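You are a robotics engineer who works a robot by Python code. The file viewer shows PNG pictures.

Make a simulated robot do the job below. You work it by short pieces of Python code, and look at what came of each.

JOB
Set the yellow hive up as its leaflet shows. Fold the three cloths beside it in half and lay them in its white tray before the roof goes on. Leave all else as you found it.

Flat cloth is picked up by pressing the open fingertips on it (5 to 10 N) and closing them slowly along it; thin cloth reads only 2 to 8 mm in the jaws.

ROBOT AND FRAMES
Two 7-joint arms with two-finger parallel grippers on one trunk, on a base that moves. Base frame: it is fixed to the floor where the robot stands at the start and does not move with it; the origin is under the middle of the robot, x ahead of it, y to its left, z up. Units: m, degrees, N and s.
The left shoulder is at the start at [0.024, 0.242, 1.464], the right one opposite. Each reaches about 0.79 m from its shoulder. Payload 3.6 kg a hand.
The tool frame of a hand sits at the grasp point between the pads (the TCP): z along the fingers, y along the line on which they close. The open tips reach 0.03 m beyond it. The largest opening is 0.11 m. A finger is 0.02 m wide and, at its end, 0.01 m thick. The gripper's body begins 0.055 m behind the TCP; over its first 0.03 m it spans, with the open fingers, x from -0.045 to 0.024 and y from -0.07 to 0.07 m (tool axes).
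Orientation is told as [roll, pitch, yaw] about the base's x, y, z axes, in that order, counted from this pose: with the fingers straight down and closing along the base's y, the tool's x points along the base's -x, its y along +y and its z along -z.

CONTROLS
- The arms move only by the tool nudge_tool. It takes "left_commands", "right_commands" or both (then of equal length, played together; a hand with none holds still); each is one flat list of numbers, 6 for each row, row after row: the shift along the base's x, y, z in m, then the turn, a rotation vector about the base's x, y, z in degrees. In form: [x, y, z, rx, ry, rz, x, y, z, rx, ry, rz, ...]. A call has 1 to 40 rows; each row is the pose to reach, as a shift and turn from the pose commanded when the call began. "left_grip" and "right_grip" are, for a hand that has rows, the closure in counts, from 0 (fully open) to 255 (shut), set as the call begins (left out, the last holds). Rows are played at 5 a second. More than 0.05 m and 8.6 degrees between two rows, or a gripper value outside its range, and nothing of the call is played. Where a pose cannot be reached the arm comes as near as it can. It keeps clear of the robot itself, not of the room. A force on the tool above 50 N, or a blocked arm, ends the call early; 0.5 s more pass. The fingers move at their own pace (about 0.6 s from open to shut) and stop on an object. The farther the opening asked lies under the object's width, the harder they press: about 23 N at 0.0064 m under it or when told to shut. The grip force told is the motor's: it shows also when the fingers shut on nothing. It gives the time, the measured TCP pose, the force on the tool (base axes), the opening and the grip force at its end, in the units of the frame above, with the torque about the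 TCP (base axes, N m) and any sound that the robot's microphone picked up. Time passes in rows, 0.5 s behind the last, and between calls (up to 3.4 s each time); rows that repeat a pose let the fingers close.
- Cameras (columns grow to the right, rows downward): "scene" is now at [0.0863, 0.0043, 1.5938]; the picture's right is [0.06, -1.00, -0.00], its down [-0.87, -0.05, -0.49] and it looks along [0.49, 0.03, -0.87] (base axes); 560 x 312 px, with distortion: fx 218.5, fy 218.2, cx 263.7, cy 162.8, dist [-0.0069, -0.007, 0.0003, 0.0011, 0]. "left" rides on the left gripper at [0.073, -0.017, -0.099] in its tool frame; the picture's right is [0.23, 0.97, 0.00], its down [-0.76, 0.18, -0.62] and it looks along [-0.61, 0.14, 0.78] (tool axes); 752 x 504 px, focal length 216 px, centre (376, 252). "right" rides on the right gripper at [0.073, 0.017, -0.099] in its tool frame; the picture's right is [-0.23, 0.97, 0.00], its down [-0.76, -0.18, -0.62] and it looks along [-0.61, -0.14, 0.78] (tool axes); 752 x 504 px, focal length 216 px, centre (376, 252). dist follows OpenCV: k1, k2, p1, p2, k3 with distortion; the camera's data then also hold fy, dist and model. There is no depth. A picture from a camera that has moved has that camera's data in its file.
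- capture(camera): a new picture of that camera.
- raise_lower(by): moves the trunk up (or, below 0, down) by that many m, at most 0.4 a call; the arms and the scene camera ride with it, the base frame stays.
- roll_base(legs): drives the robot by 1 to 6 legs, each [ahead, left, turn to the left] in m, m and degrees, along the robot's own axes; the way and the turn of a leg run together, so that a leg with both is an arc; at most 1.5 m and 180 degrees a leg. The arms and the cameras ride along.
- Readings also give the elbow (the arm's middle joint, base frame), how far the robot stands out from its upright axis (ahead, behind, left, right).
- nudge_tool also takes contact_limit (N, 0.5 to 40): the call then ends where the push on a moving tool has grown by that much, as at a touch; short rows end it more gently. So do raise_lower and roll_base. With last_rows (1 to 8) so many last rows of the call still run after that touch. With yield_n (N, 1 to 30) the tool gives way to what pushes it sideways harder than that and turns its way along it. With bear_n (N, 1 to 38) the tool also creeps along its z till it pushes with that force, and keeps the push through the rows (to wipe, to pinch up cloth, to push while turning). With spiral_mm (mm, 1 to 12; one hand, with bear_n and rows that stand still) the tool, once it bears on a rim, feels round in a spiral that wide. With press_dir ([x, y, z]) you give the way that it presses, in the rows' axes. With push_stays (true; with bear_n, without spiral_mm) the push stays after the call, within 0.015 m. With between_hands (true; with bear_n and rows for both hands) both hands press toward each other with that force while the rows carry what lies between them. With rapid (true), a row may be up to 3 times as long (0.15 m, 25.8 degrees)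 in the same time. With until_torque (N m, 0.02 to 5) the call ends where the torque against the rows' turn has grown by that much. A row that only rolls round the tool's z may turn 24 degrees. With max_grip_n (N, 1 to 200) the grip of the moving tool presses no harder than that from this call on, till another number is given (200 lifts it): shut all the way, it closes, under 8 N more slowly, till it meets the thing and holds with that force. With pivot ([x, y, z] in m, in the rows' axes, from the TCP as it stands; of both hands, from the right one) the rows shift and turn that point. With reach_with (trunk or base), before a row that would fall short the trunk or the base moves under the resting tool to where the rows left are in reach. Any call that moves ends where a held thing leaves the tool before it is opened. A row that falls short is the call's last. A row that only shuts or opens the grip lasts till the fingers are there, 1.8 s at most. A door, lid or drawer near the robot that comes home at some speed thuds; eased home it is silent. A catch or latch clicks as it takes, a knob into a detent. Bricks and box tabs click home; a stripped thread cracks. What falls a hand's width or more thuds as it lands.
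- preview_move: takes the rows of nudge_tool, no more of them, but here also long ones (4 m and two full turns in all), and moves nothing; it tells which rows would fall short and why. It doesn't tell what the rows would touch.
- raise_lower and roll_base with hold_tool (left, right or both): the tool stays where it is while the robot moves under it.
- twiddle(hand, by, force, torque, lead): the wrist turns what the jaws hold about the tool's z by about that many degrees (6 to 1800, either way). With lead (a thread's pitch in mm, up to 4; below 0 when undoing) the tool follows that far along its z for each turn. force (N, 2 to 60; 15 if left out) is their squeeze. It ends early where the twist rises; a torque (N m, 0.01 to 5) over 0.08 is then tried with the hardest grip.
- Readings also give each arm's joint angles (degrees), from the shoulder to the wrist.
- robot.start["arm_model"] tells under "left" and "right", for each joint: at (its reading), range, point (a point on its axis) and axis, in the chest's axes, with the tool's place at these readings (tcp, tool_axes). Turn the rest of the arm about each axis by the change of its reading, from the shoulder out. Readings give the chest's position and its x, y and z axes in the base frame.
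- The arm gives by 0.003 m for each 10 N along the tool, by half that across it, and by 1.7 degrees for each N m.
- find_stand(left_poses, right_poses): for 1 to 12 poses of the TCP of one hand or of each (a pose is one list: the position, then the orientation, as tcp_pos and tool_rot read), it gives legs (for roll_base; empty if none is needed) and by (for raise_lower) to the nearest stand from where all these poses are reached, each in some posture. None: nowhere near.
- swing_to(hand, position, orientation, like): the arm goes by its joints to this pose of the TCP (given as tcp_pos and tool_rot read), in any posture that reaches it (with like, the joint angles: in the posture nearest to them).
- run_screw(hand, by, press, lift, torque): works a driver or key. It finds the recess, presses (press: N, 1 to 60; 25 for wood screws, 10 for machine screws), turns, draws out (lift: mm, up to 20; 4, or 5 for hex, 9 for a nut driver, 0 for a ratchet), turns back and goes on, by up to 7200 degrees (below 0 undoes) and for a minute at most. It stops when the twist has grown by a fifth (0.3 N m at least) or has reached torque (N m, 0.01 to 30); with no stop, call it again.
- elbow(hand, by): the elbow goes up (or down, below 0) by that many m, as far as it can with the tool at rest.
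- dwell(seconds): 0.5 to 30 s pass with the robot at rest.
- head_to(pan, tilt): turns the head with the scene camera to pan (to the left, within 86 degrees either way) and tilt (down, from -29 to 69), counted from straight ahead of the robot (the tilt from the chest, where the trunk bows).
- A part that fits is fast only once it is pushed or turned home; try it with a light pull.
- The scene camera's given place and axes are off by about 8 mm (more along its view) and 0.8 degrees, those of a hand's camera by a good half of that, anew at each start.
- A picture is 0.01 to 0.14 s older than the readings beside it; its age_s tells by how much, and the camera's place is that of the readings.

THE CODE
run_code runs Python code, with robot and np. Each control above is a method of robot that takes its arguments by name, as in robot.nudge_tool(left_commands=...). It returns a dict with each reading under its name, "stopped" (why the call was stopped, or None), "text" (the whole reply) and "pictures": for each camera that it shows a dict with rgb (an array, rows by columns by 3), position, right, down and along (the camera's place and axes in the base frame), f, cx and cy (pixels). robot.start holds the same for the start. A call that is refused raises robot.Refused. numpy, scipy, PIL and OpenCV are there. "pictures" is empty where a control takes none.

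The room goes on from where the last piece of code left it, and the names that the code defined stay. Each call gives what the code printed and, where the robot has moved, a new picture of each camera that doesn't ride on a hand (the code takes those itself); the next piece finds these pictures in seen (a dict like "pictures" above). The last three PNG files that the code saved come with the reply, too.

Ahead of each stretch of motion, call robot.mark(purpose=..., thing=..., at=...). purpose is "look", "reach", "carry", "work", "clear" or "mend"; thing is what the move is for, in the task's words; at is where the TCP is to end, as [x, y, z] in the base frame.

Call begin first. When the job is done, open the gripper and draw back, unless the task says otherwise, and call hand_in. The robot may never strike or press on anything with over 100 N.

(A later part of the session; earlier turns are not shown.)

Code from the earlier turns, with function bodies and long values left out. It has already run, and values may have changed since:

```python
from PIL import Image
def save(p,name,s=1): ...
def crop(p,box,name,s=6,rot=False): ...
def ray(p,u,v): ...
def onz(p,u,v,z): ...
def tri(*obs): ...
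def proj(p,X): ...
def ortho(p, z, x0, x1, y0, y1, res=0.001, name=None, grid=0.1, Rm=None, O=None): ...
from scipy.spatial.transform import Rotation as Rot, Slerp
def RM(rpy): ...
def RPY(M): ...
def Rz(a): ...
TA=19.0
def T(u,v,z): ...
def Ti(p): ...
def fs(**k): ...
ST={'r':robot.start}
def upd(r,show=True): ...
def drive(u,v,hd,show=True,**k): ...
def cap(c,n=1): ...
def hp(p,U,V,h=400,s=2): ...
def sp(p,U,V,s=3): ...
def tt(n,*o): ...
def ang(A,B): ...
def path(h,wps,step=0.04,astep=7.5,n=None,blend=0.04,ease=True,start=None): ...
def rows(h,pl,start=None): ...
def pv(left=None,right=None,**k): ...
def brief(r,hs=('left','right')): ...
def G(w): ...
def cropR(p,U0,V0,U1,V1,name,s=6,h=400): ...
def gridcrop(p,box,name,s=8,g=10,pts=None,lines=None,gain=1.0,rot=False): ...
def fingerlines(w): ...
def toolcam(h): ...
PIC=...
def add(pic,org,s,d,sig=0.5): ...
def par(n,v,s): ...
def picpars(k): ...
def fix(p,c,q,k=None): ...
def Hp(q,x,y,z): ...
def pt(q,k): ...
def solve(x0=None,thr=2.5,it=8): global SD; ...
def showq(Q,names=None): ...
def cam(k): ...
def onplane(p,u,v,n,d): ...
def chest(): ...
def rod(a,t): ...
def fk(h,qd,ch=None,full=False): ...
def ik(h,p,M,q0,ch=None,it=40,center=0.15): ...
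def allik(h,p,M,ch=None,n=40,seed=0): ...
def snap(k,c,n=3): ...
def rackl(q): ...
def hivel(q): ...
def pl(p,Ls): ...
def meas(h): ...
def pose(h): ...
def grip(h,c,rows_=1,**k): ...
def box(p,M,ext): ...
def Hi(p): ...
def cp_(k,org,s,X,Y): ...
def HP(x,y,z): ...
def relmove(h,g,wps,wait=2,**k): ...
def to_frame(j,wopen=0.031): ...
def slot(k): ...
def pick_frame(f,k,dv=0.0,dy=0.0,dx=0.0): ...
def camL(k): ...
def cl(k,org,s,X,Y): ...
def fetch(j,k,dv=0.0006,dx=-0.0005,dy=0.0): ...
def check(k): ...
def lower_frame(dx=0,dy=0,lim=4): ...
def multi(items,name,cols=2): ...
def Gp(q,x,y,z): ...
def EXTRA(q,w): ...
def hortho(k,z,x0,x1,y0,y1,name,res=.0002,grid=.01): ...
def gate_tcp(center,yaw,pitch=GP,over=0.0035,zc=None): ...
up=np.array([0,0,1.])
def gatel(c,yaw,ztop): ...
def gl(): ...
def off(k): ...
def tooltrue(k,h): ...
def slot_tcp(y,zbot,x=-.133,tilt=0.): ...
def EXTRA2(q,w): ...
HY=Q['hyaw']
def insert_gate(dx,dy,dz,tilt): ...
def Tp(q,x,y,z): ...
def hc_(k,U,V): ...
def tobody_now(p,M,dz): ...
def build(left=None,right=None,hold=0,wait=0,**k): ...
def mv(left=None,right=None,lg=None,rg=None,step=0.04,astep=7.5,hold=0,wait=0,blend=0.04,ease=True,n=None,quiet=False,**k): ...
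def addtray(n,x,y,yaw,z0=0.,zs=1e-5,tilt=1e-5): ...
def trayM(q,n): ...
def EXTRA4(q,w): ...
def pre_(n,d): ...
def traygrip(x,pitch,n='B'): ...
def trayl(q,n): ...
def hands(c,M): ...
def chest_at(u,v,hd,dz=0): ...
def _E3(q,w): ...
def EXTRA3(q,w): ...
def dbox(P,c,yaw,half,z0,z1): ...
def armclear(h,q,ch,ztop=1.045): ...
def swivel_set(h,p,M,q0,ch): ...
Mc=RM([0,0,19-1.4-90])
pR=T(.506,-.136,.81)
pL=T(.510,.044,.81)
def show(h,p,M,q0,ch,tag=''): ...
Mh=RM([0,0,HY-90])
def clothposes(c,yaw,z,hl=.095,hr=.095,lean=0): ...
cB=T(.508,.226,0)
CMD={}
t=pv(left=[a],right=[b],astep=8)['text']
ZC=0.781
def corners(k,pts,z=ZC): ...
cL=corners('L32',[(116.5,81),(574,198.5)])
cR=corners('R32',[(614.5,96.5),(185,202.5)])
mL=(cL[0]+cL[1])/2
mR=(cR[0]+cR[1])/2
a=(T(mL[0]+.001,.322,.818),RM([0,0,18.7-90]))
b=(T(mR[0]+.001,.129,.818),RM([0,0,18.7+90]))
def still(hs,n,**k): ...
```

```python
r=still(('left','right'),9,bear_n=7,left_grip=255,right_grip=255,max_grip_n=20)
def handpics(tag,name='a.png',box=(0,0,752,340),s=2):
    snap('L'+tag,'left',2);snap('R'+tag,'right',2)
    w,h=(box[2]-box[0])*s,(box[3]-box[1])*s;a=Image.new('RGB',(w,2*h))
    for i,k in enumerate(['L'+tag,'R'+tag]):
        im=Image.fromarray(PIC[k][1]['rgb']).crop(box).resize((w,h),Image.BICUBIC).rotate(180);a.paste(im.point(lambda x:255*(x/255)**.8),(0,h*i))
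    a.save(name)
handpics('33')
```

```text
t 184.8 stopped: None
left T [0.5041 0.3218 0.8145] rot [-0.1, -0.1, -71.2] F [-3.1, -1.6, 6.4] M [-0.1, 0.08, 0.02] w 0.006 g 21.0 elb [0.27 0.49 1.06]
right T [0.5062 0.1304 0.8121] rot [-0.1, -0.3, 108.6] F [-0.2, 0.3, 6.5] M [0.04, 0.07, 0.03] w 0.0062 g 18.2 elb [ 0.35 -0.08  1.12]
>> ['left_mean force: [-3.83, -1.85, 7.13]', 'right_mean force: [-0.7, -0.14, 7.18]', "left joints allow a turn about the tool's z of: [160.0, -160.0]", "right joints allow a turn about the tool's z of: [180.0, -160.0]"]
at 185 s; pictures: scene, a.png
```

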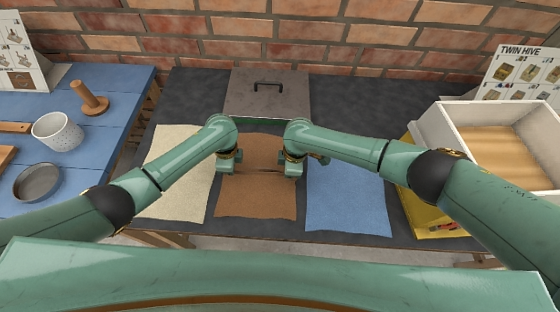

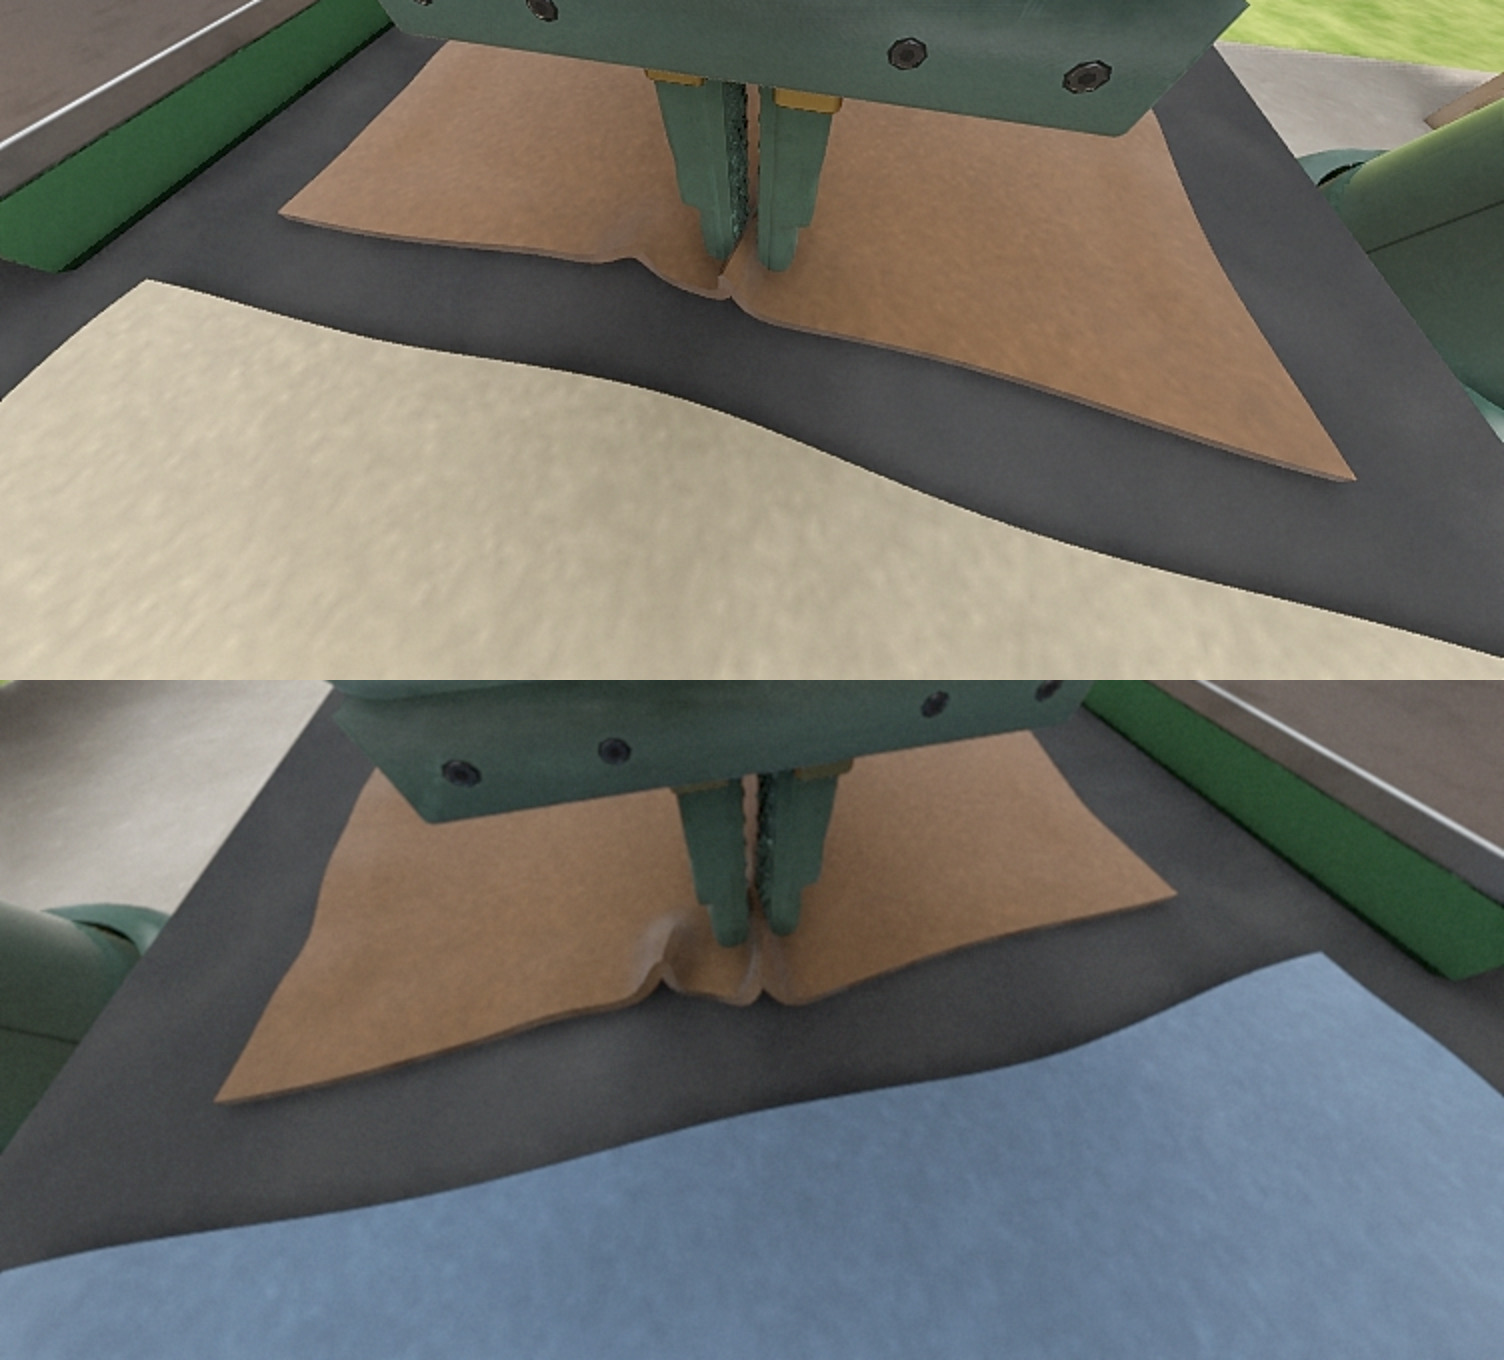

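```python
def edgepts(k,pts,z=ZC+.002,h=340): return np.array([Ti(onz(*hp(cam(k),U,V,h),z)) for U,V in pts])
print(edgepts('L33',[(279,212),(590,260),(690,290),(728,296),(770,318),(1357,479)]))
print(edgepts('R33',[(1178,213),(795,322),(762,320),(735,322),(690,312),(625,318),(215,420)]))
snap('S33','scene',4)
ortho(cam('S33'),0.783,0.28,0.72,0.0,0.45,0.0005,'c.png',0.05,Rz(TA),np.zeros(3))
```

```text
[[0.6677 0.3483 0.783 ]
 [0.5528 0.3413 0.783 ]
 [0.5181 0.344  0.783 ]
 [0.5061 0.3433 0.783 ]
 [0.4923 0.3471 0.783 ]
 [0.3479 0.3543 0.783 ]]
[[0.6585 0.1039 0.783 ]
 [0.5126 0.0989 0.783 ]
 [0.503  0.1019 0.783 ]
 [0.4949 0.1033 0.783 ]
 [0.482  0.1096 0.783 ]
 [0.4624 0.1125 0.783 ]
 [0.3542 0.1106 0.783 ]]
at 185 s; pictures: c.png
```

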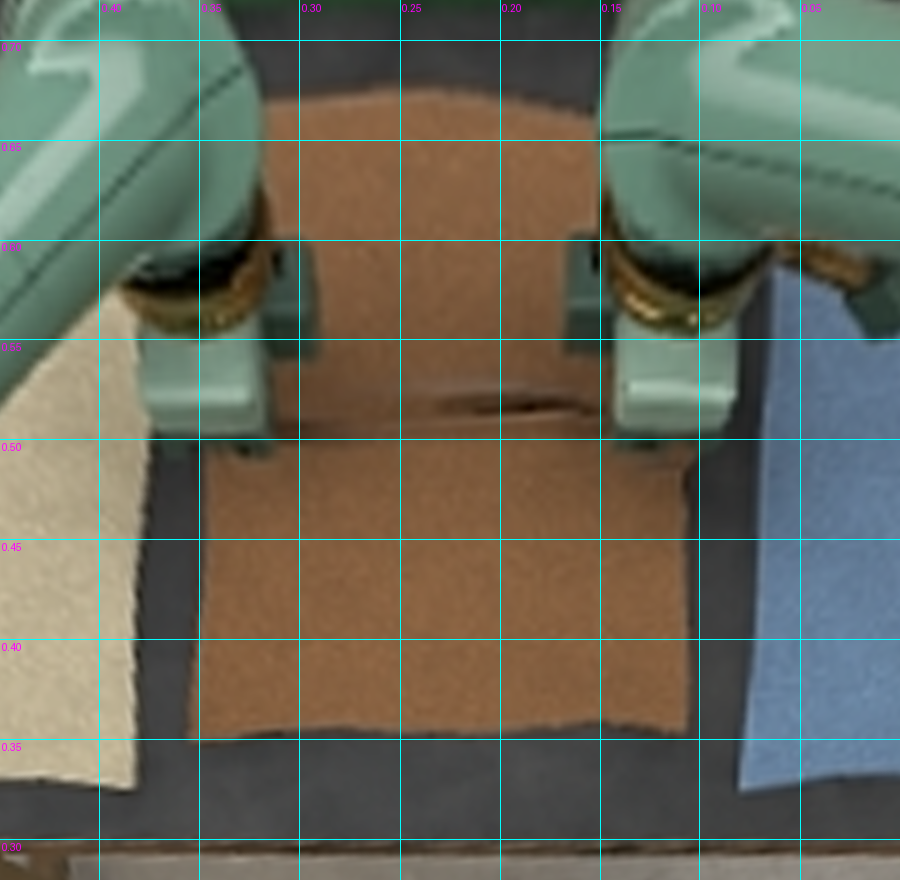

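```python
pL,ML=pose('left');pR,MR=pose('right')
robot.mark(purpose='work',thing='brown cloth',at=list(pR+T(.06,0,.47)))
WL=[(pL+.2*up,None),(pL+T(.06,0,.47),None)];WR=[(pR+.2*up,None),(pR+T(.06,0,.47),None)]
t=pv(left=WL,right=WR,step=.03)['text']
if 'every row' in t:
    mv(left=WL,right=WR,step=.03,max_grip_n=200)
    print(ST['r']['left_joint angles'],ST['r']['right_joint angles'])
    handpics('34');snap('S34','scene',3)
```

```text
every row is in reach
t 188.8 stopped: None
left T [0.5661 0.3232 1.282 ] rot [-0.2, -0.2, -71.1] F [0.1, 0.1, -0.2] M [-0.06, -0.02, 0.01] w 0.005 g 18.9 elb [0.4  0.54 1.38]
right T [0.5674 0.1305 1.2792] rot [0.1, -0.2, 108.4] F [0.7, -0.2, -0.8] M [0.06, 0.11, 0.0] w 0.006 g 18.2 elb [ 0.41 -0.1   1.4 ]
>> ["left joints allow a turn about the tool's z of: [210.0, -190.0]", "right joints allow a turn about the tool's z of: [180.0, -210.0]"]
[102.1, 24.1, -75.4, 81.3, 150.1, -140.2, 23.3] [107.2, 16.2, -83.9, 75.8, 147.4, -129.0, 18.5]
at 191 s; pictures: scene, a.png
```

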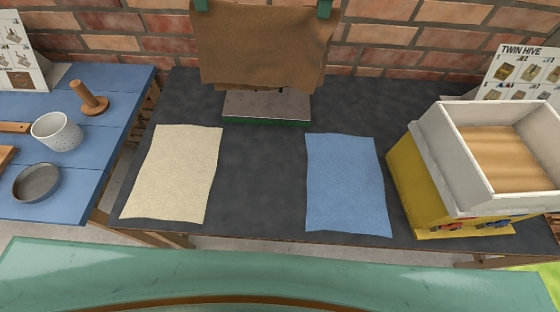

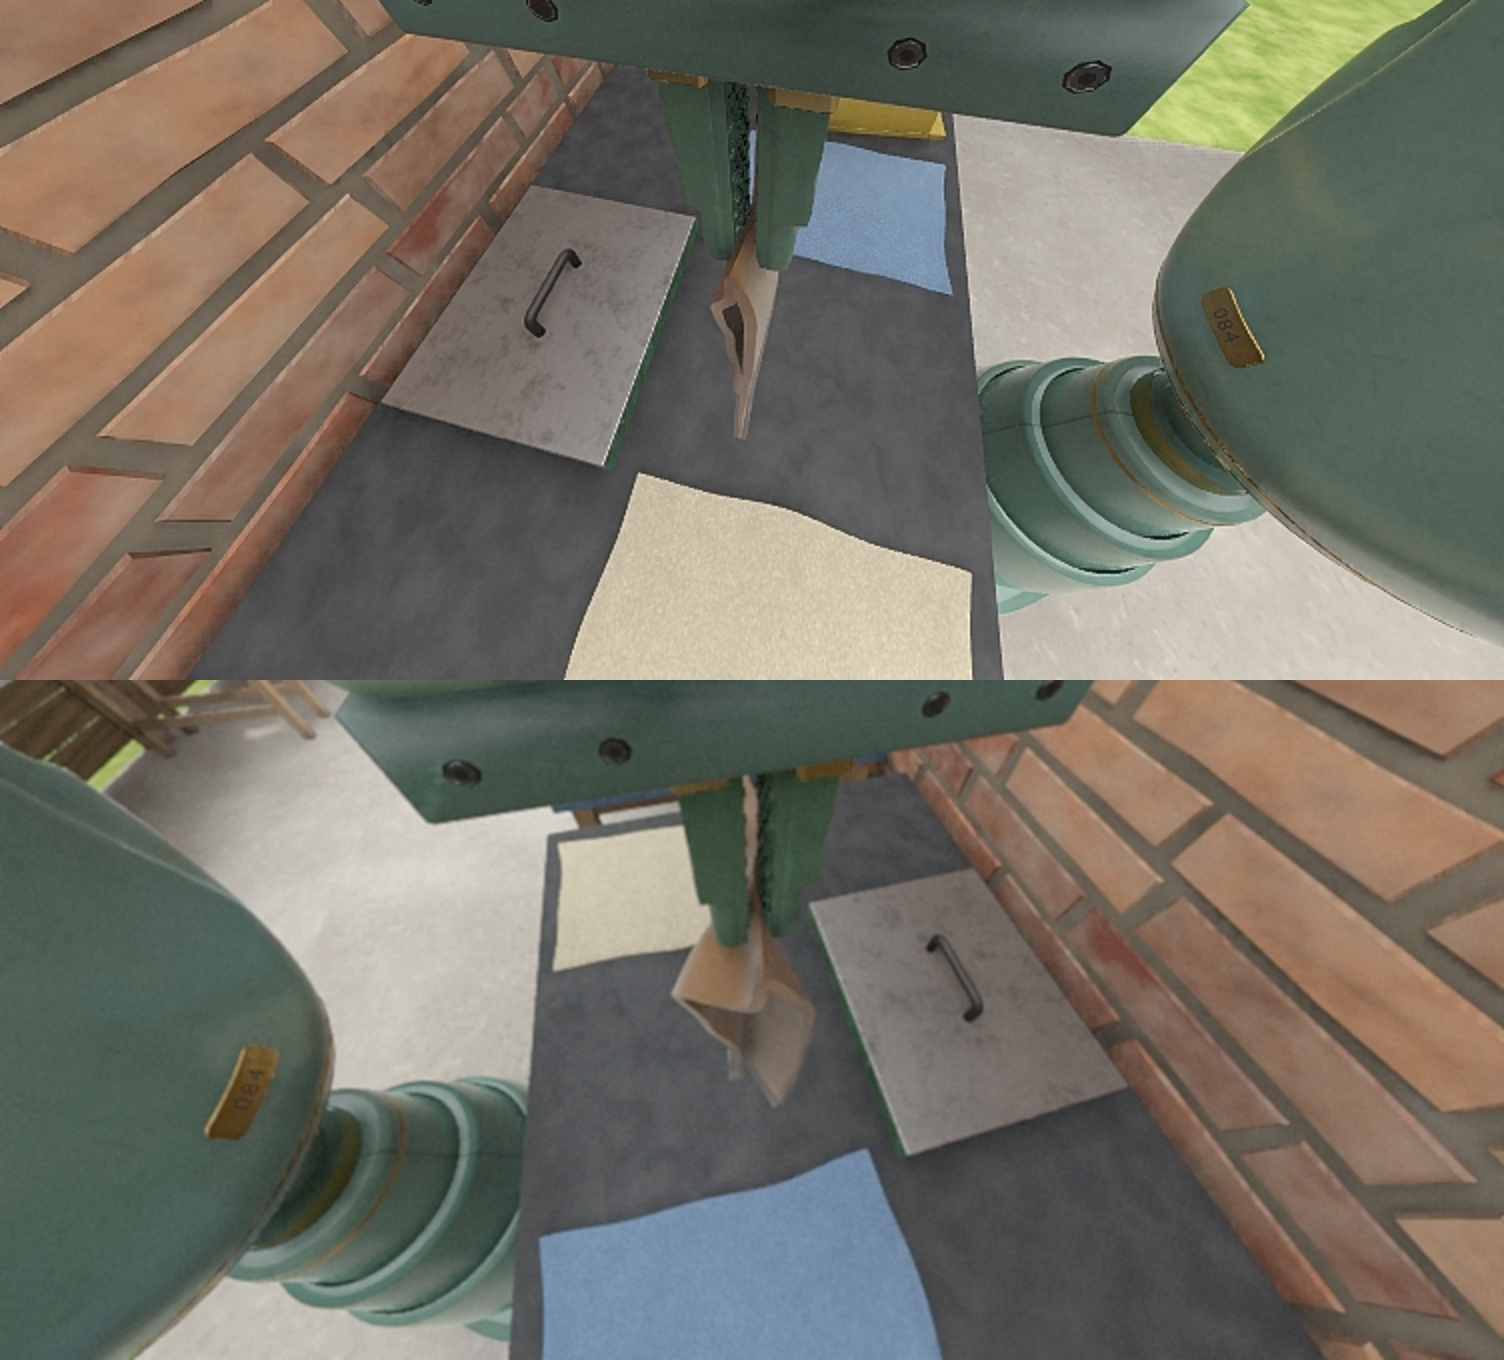

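```python
un=T(1,0,0)
def front(k,u,name,v0,v1,z0,z1,res=.0004):
    # view on the vertical plane at depth u: image up = z, left = +v
    Rm=np.stack([[0,0,1.],T(0,1,0),-un],1)
    return ortho(cam(k),-u,z0,z1,v0,v1,res,name,0.05,Rm,np.zeros(3))
front('S34',.567,'a.png',.05,.4,1.03,1.3)
gridcrop(PIC['R34'][1],(320,110,440,230),'b.png',7,10,gain=1.3)
```

```text
at 191 s; pictures: a.png, b.png
```

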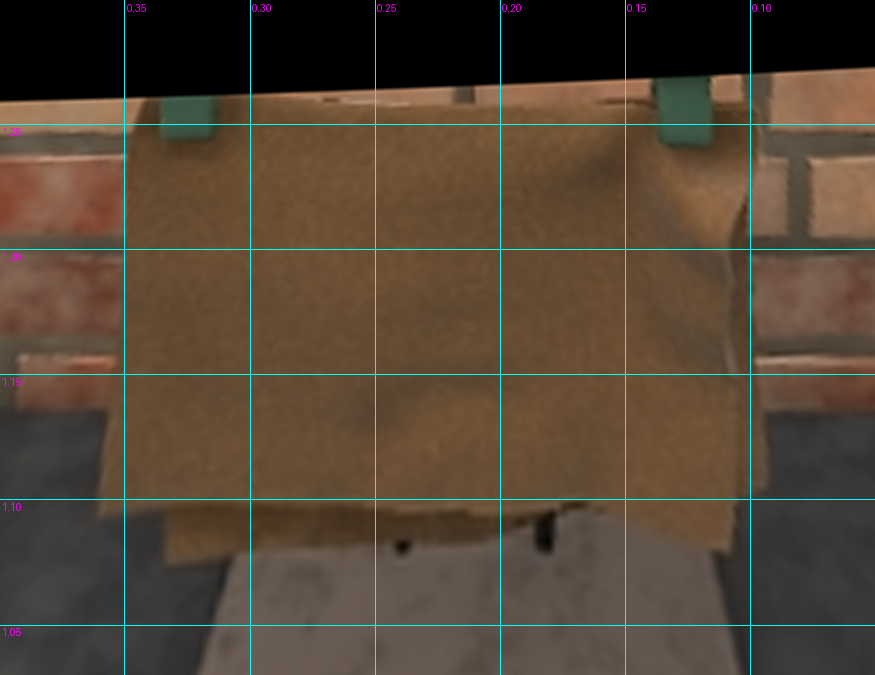

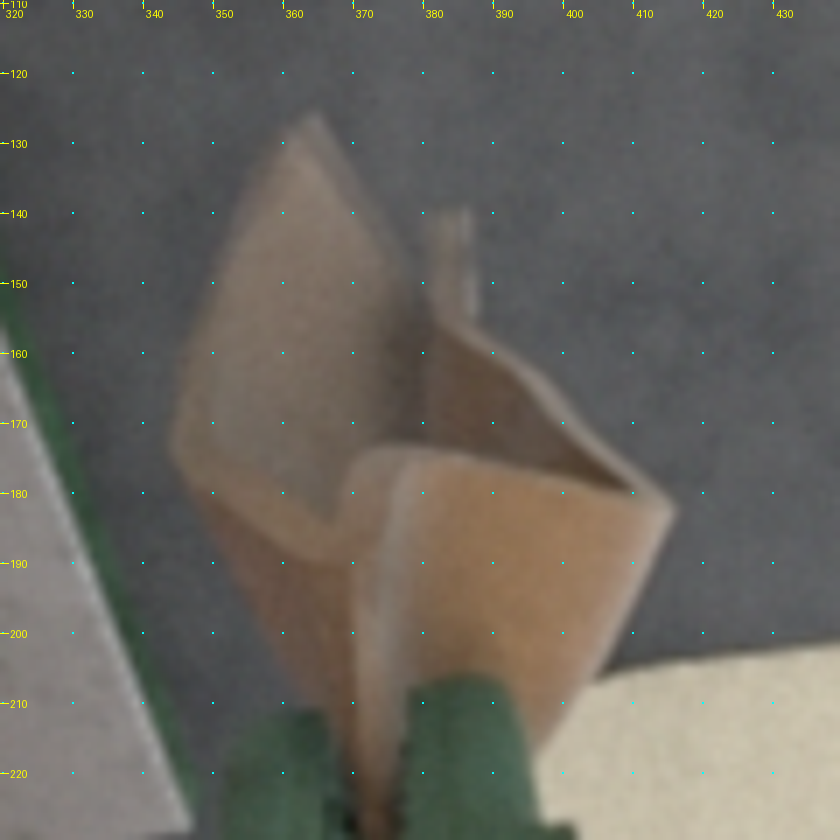

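```python
def pair(c,yaw,rel): return {h:(np.array(c)+Rz(yaw)@rel[h][0],Rz(yaw)@rel[h][1]) for h in rel}
def getrel(yaw):
    tips={h:meas(h)[0]+meas(h)[1]@[0,0,.03] for h in('left','right')};c=(tips['left']+tips['right'])/2
    return {h:(Rz(yaw).T@(pose(h)[0]-c),Rz(yaw).T@pose(h)[1]) for h in tips},c
REL,c_=getrel(18.7);print(REL['left'][0],REL['right'][0])
def mvpair(cs,yaw,dry=False,**k):
    Ps=[pair(c,yaw,REL) for c in cs];W={h:[p[h] for p in Ps] for h in REL}
    kk={a:b for a,b in k.items() if a in('step','astep','blend','ease')}
    t=robot.preview_move(**build(W['left'],W['right'],**kk))['text']
    if dry or 'every row' not in t: print(t);return None
    return mv(W['left'],W['right'],**k)
robot.mark(purpose='carry',thing='brown cloth',at=list(pair(HP(-.076,0,.97),HY,REL)['right'][0]))
drive(.07,-.33,21,show=False);CMD={};brief(ST['r'])
mvpair([HP(.088,0,1.245),HP(.09,0,1.19)],HY,step=.025,astep=3,blend=.02)
handpics('35');snap('S35','scene',3)
```

```text
[-0.003   0.0949  0.0339] [ 0.0001 -0.0965  0.0315]
t 194.3 stopped: None
left T [ 0.5612 -0.2003  1.2814] rot [-0.1, -0.3, -69.0] F [0.0, 0.2, 0.0] M [-0.09, -0.03, -0.03] w 0.005 g 18.9 elb [0.39 0.01 1.37]
right T [ 0.5694 -0.3928  1.2785] rot [0.1, 0.2, 111.0] F [0.4, 0.6, -0.2] M [-0.03, 0.08, -0.05] w 0.006 g 18.5 elb [ 0.42 -0.63  1.4 ]
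t 196.9 stopped: None
left T [ 0.5723 -0.274   1.2234] rot [0.0, 0.0, -64.5] F [0.0, 0.1, 0.1] M [-0.04, -0.02, -0.05] w 0.005 g 18.8 elb [ 0.41 -0.05  1.34]
right T [ 0.5967 -0.4641  1.2217] rot [-0.3, -0.5, 115.2] F [-0.2, 0.1, -0.5] M [0.01, -0.01, -0.07] w 0.006 g 17.6 elb [ 0.42 -0.68  1.35]
>> ["left joints allow a turn about the tool's z of: [220.0, -180.0]", "right joints allow a turn about the tool's z of: [200.0, -200.0]"]
at 198 s; pictures: scene, a.png
```

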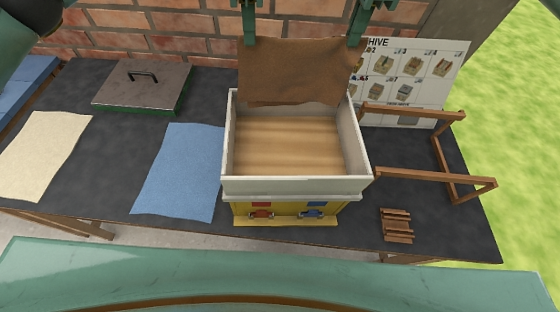

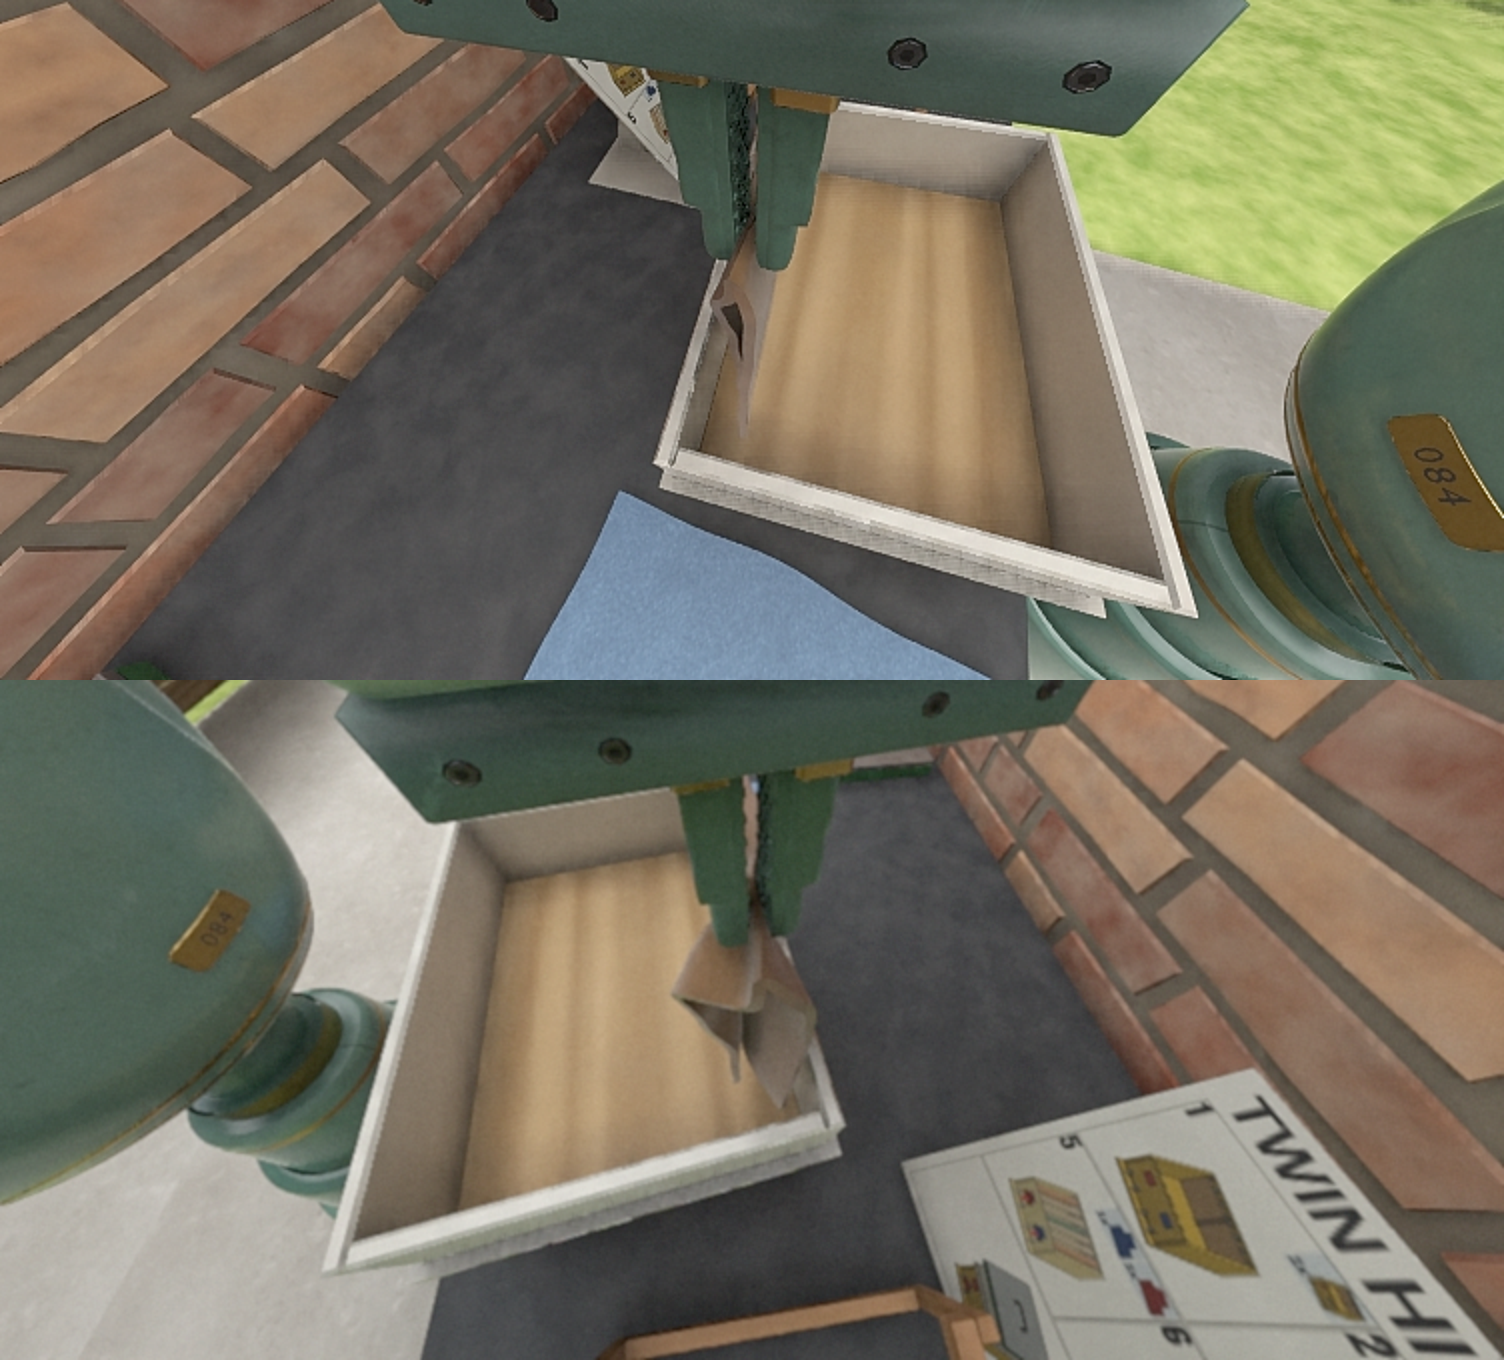

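```python
LAY=[(.093,1.135),(.070,1.108),(.028,1.07),(-.024,1.02),(-.058,.986),(-.076,.970)]
mvpair([HP(x,0,z) for x,z in LAY],HY,step=.015,blend=.015)
handpics('36');snap('S36','scene',3)
gridcrop(PIC['S36'][1],(200,60,400,220),'s.png',6,0,gain=1.2)
```

```text
t 202.1 stopped: None
left T [ 0.4075 -0.2921  1.0042] rot [0.0, -0.2, -64.6] F [0.2, 0.2, 0.2] M [-0.03, -0.01, -0.04] w 0.005 g 19.2 elb [ 0.37 -0.01  1.18]
right T [ 0.4315 -0.4825  1.0017] rot [-0.2, -0.5, 115.2] F [0.3, 0.2, -0.3] M [-0.01, 0.07, -0.08] w 0.006 g 18.3 elb [ 0.35 -0.76  1.21]
>> ["left joints allow a turn about the tool's z of: [230.0, -130.0]", "right joints allow a turn about the tool's z of: [150.0, -190.0]"]
at 202 s; pictures: scene, a.png, s.png
```

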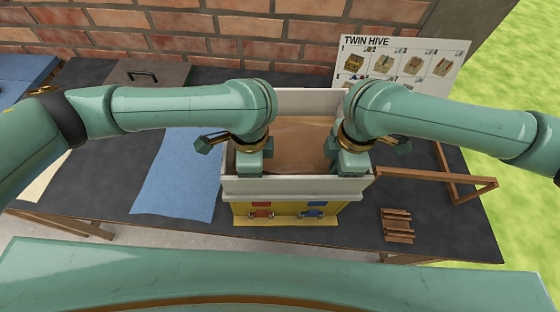

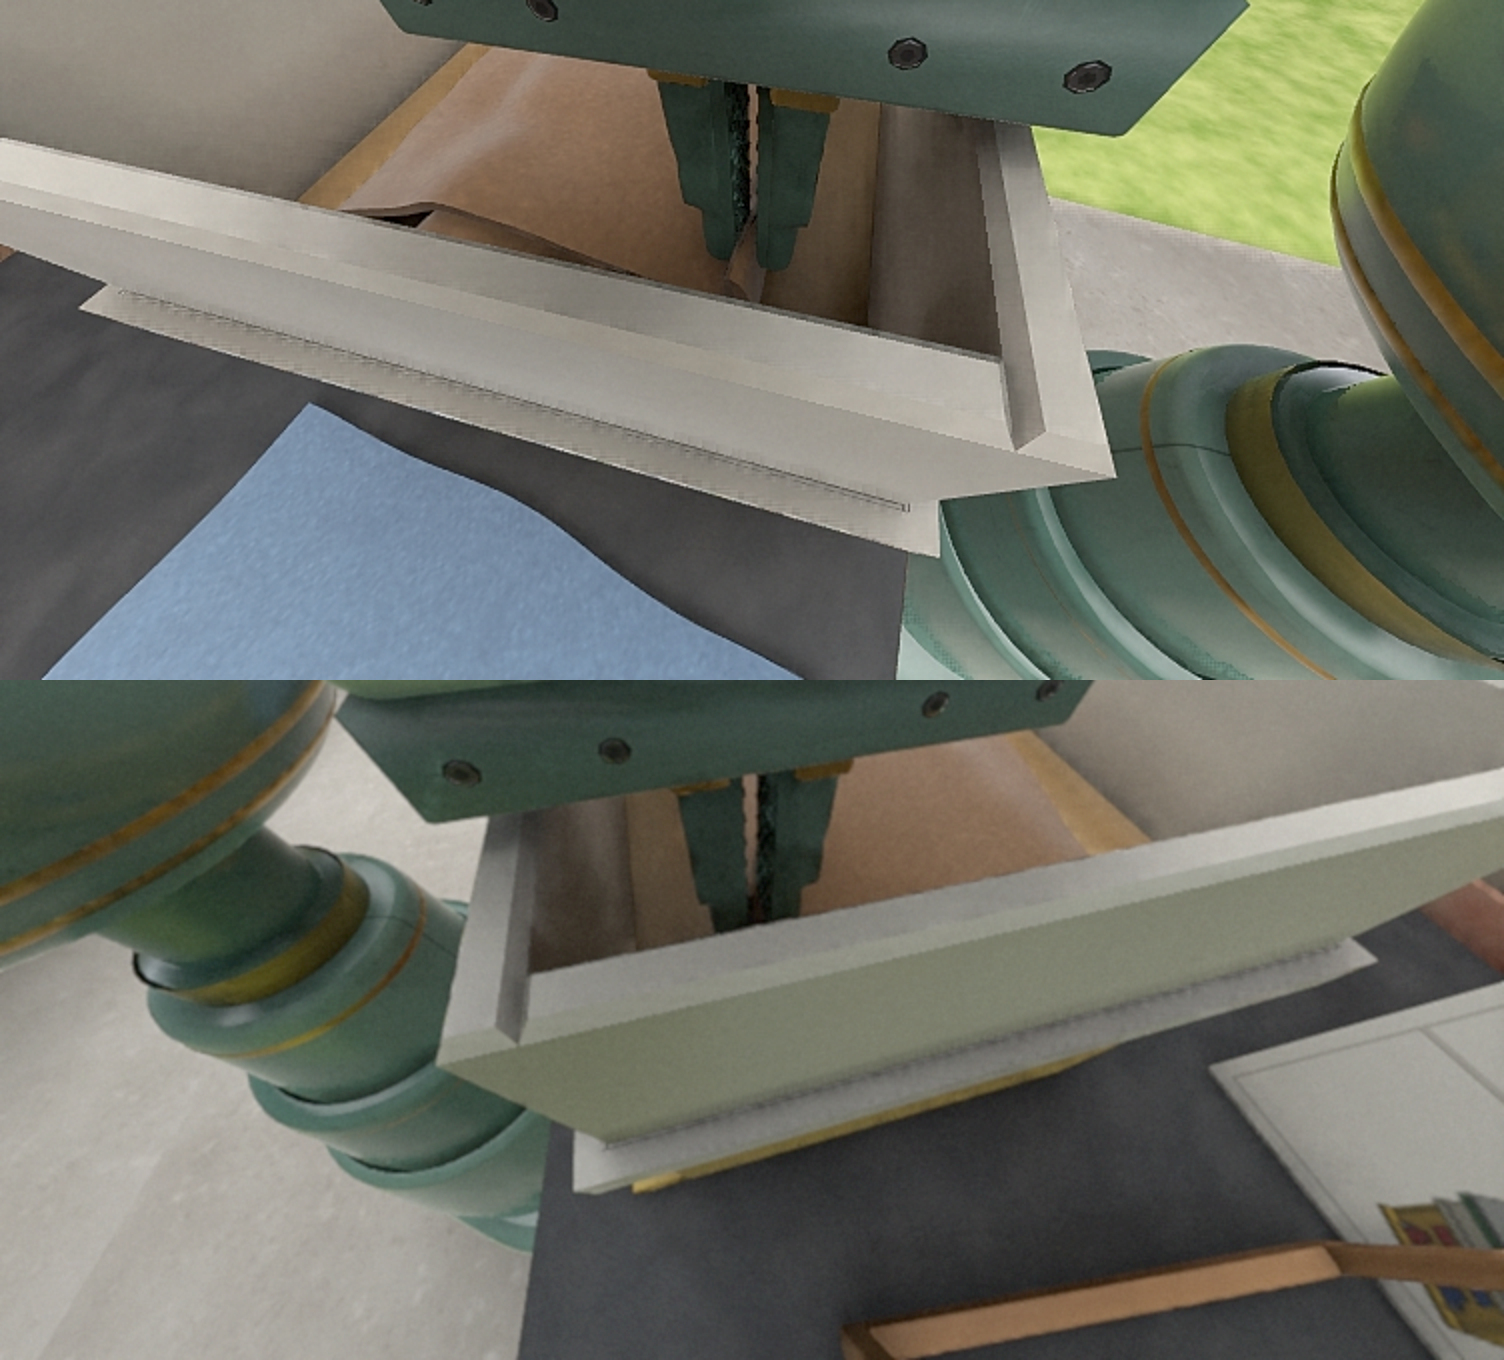

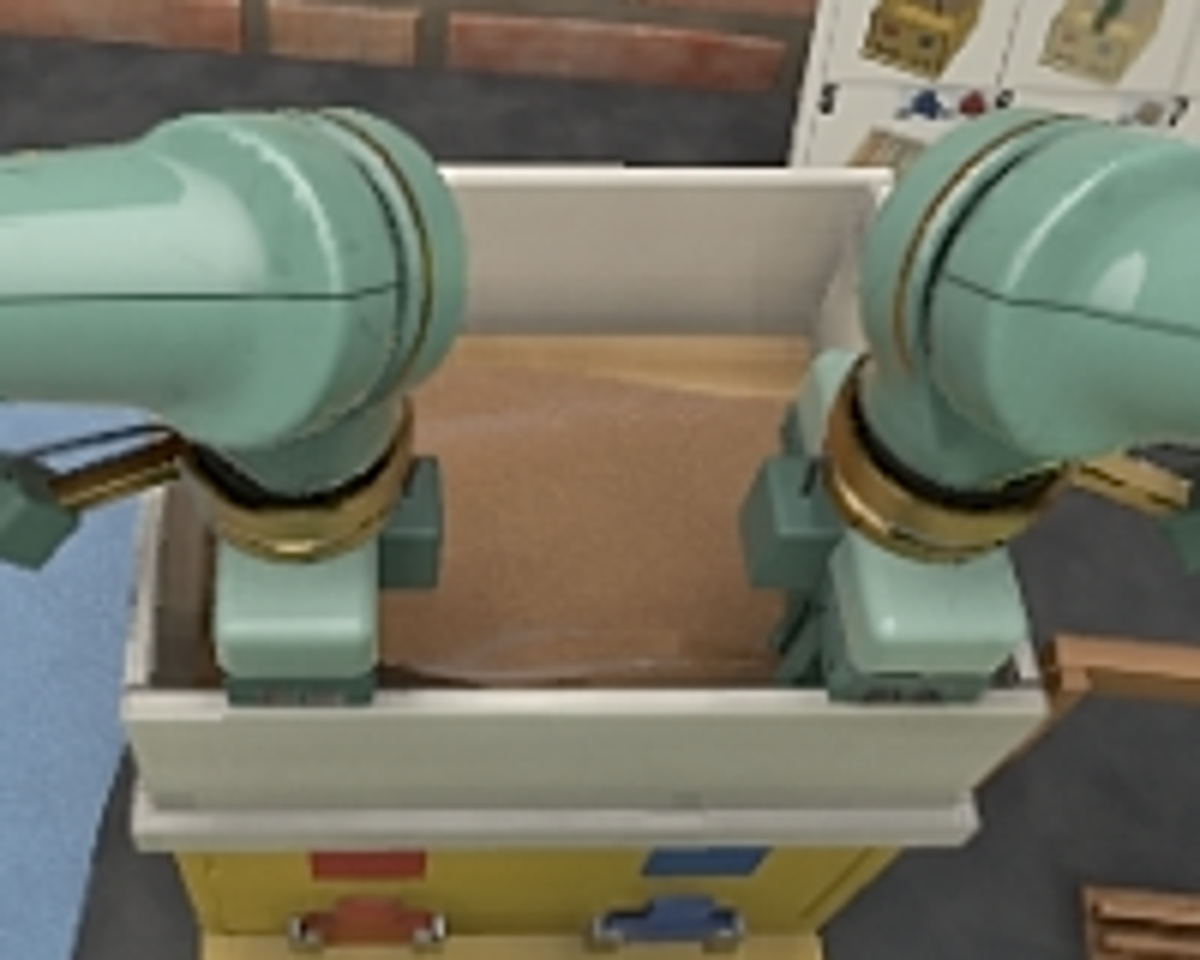

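```python
gridcrop(PIC['L36'][1],(400,180,620,340),'a.png',7,0,gain=1.5)
Image.open('a.png').rotate(180).save('a.png')
yn=Rz(HY)@[0,1,0]
for U,V,y in[(340,211,.112),(440,204,.112),(432,212,.125),(412,228,.128),(640,275,.118)]:
    print(Hi(onplane(*hp(cam('L36'),U,V,340),yn,yn@HP(0,y,0))))
print(Hi(onz(*hp(cam('L36'),300,203,340),.953)))
hortho('S36',.958,-.13,.13,-.16,.16,'b.png',res=.0004,grid=.02)
```

```text
[0.0772 0.112  0.9626]
[0.0184 0.112  0.9859]
[-0.0029  0.125   1.0072]
[0.0046 0.128  1.0015]
[-0.0507  0.118   0.9791]
[0.1089 0.1085 0.953 ]
at 202 s; pictures: a.png, b.png
```

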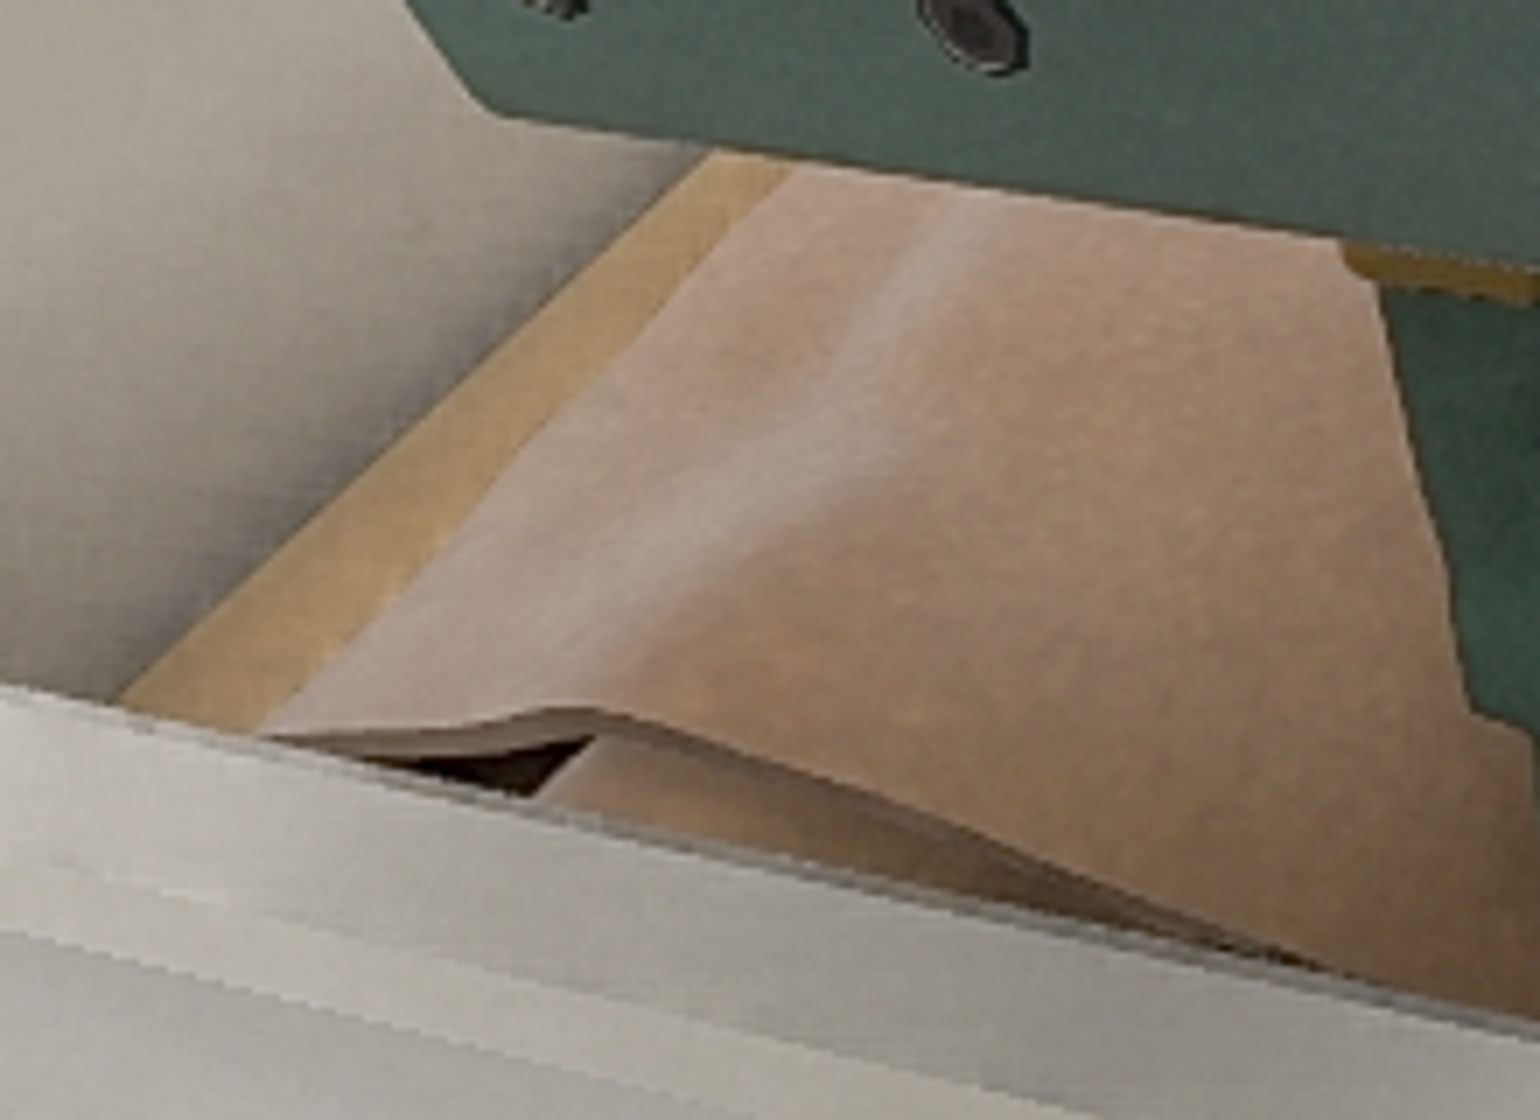

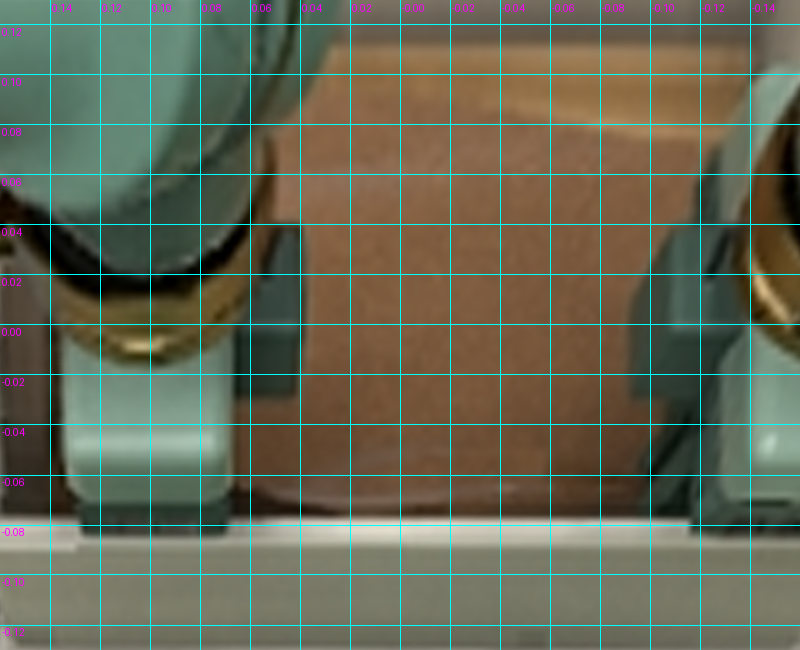

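```python
mvpair([HP(-.096,0,.970)],HY,step=.007)
handpics('37');snap('S37','scene',3)
hortho('S37',.958,-.13,.13,-.16,.16,'b.png',res=.0004,grid=.02)
```

```text
t 203.3 stopped: None
left T [ 0.3874 -0.2945  1.0044] rot [0.0, -0.2, -64.6] F [0.2, 0.2, 0.1] M [-0.02, -0.02, -0.04] w 0.005 g 18.9 elb [ 0.37 -0.01  1.18]
right T [ 0.4119 -0.4852  1.0013] rot [-0.3, -0.5, 115.2] F [0.4, 0.0, -0.6] M [0.03, 0.06, -0.08] w 0.006 g 18.0 elb [ 0.35 -0.77  1.21]
>> ["left joints allow a turn about the tool's z of: [230.0, -130.0]", "right joints allow a turn about the tool's z of: [150.0, -200.0]"]
at 203 s; pictures: scene, a.png, b.png
```

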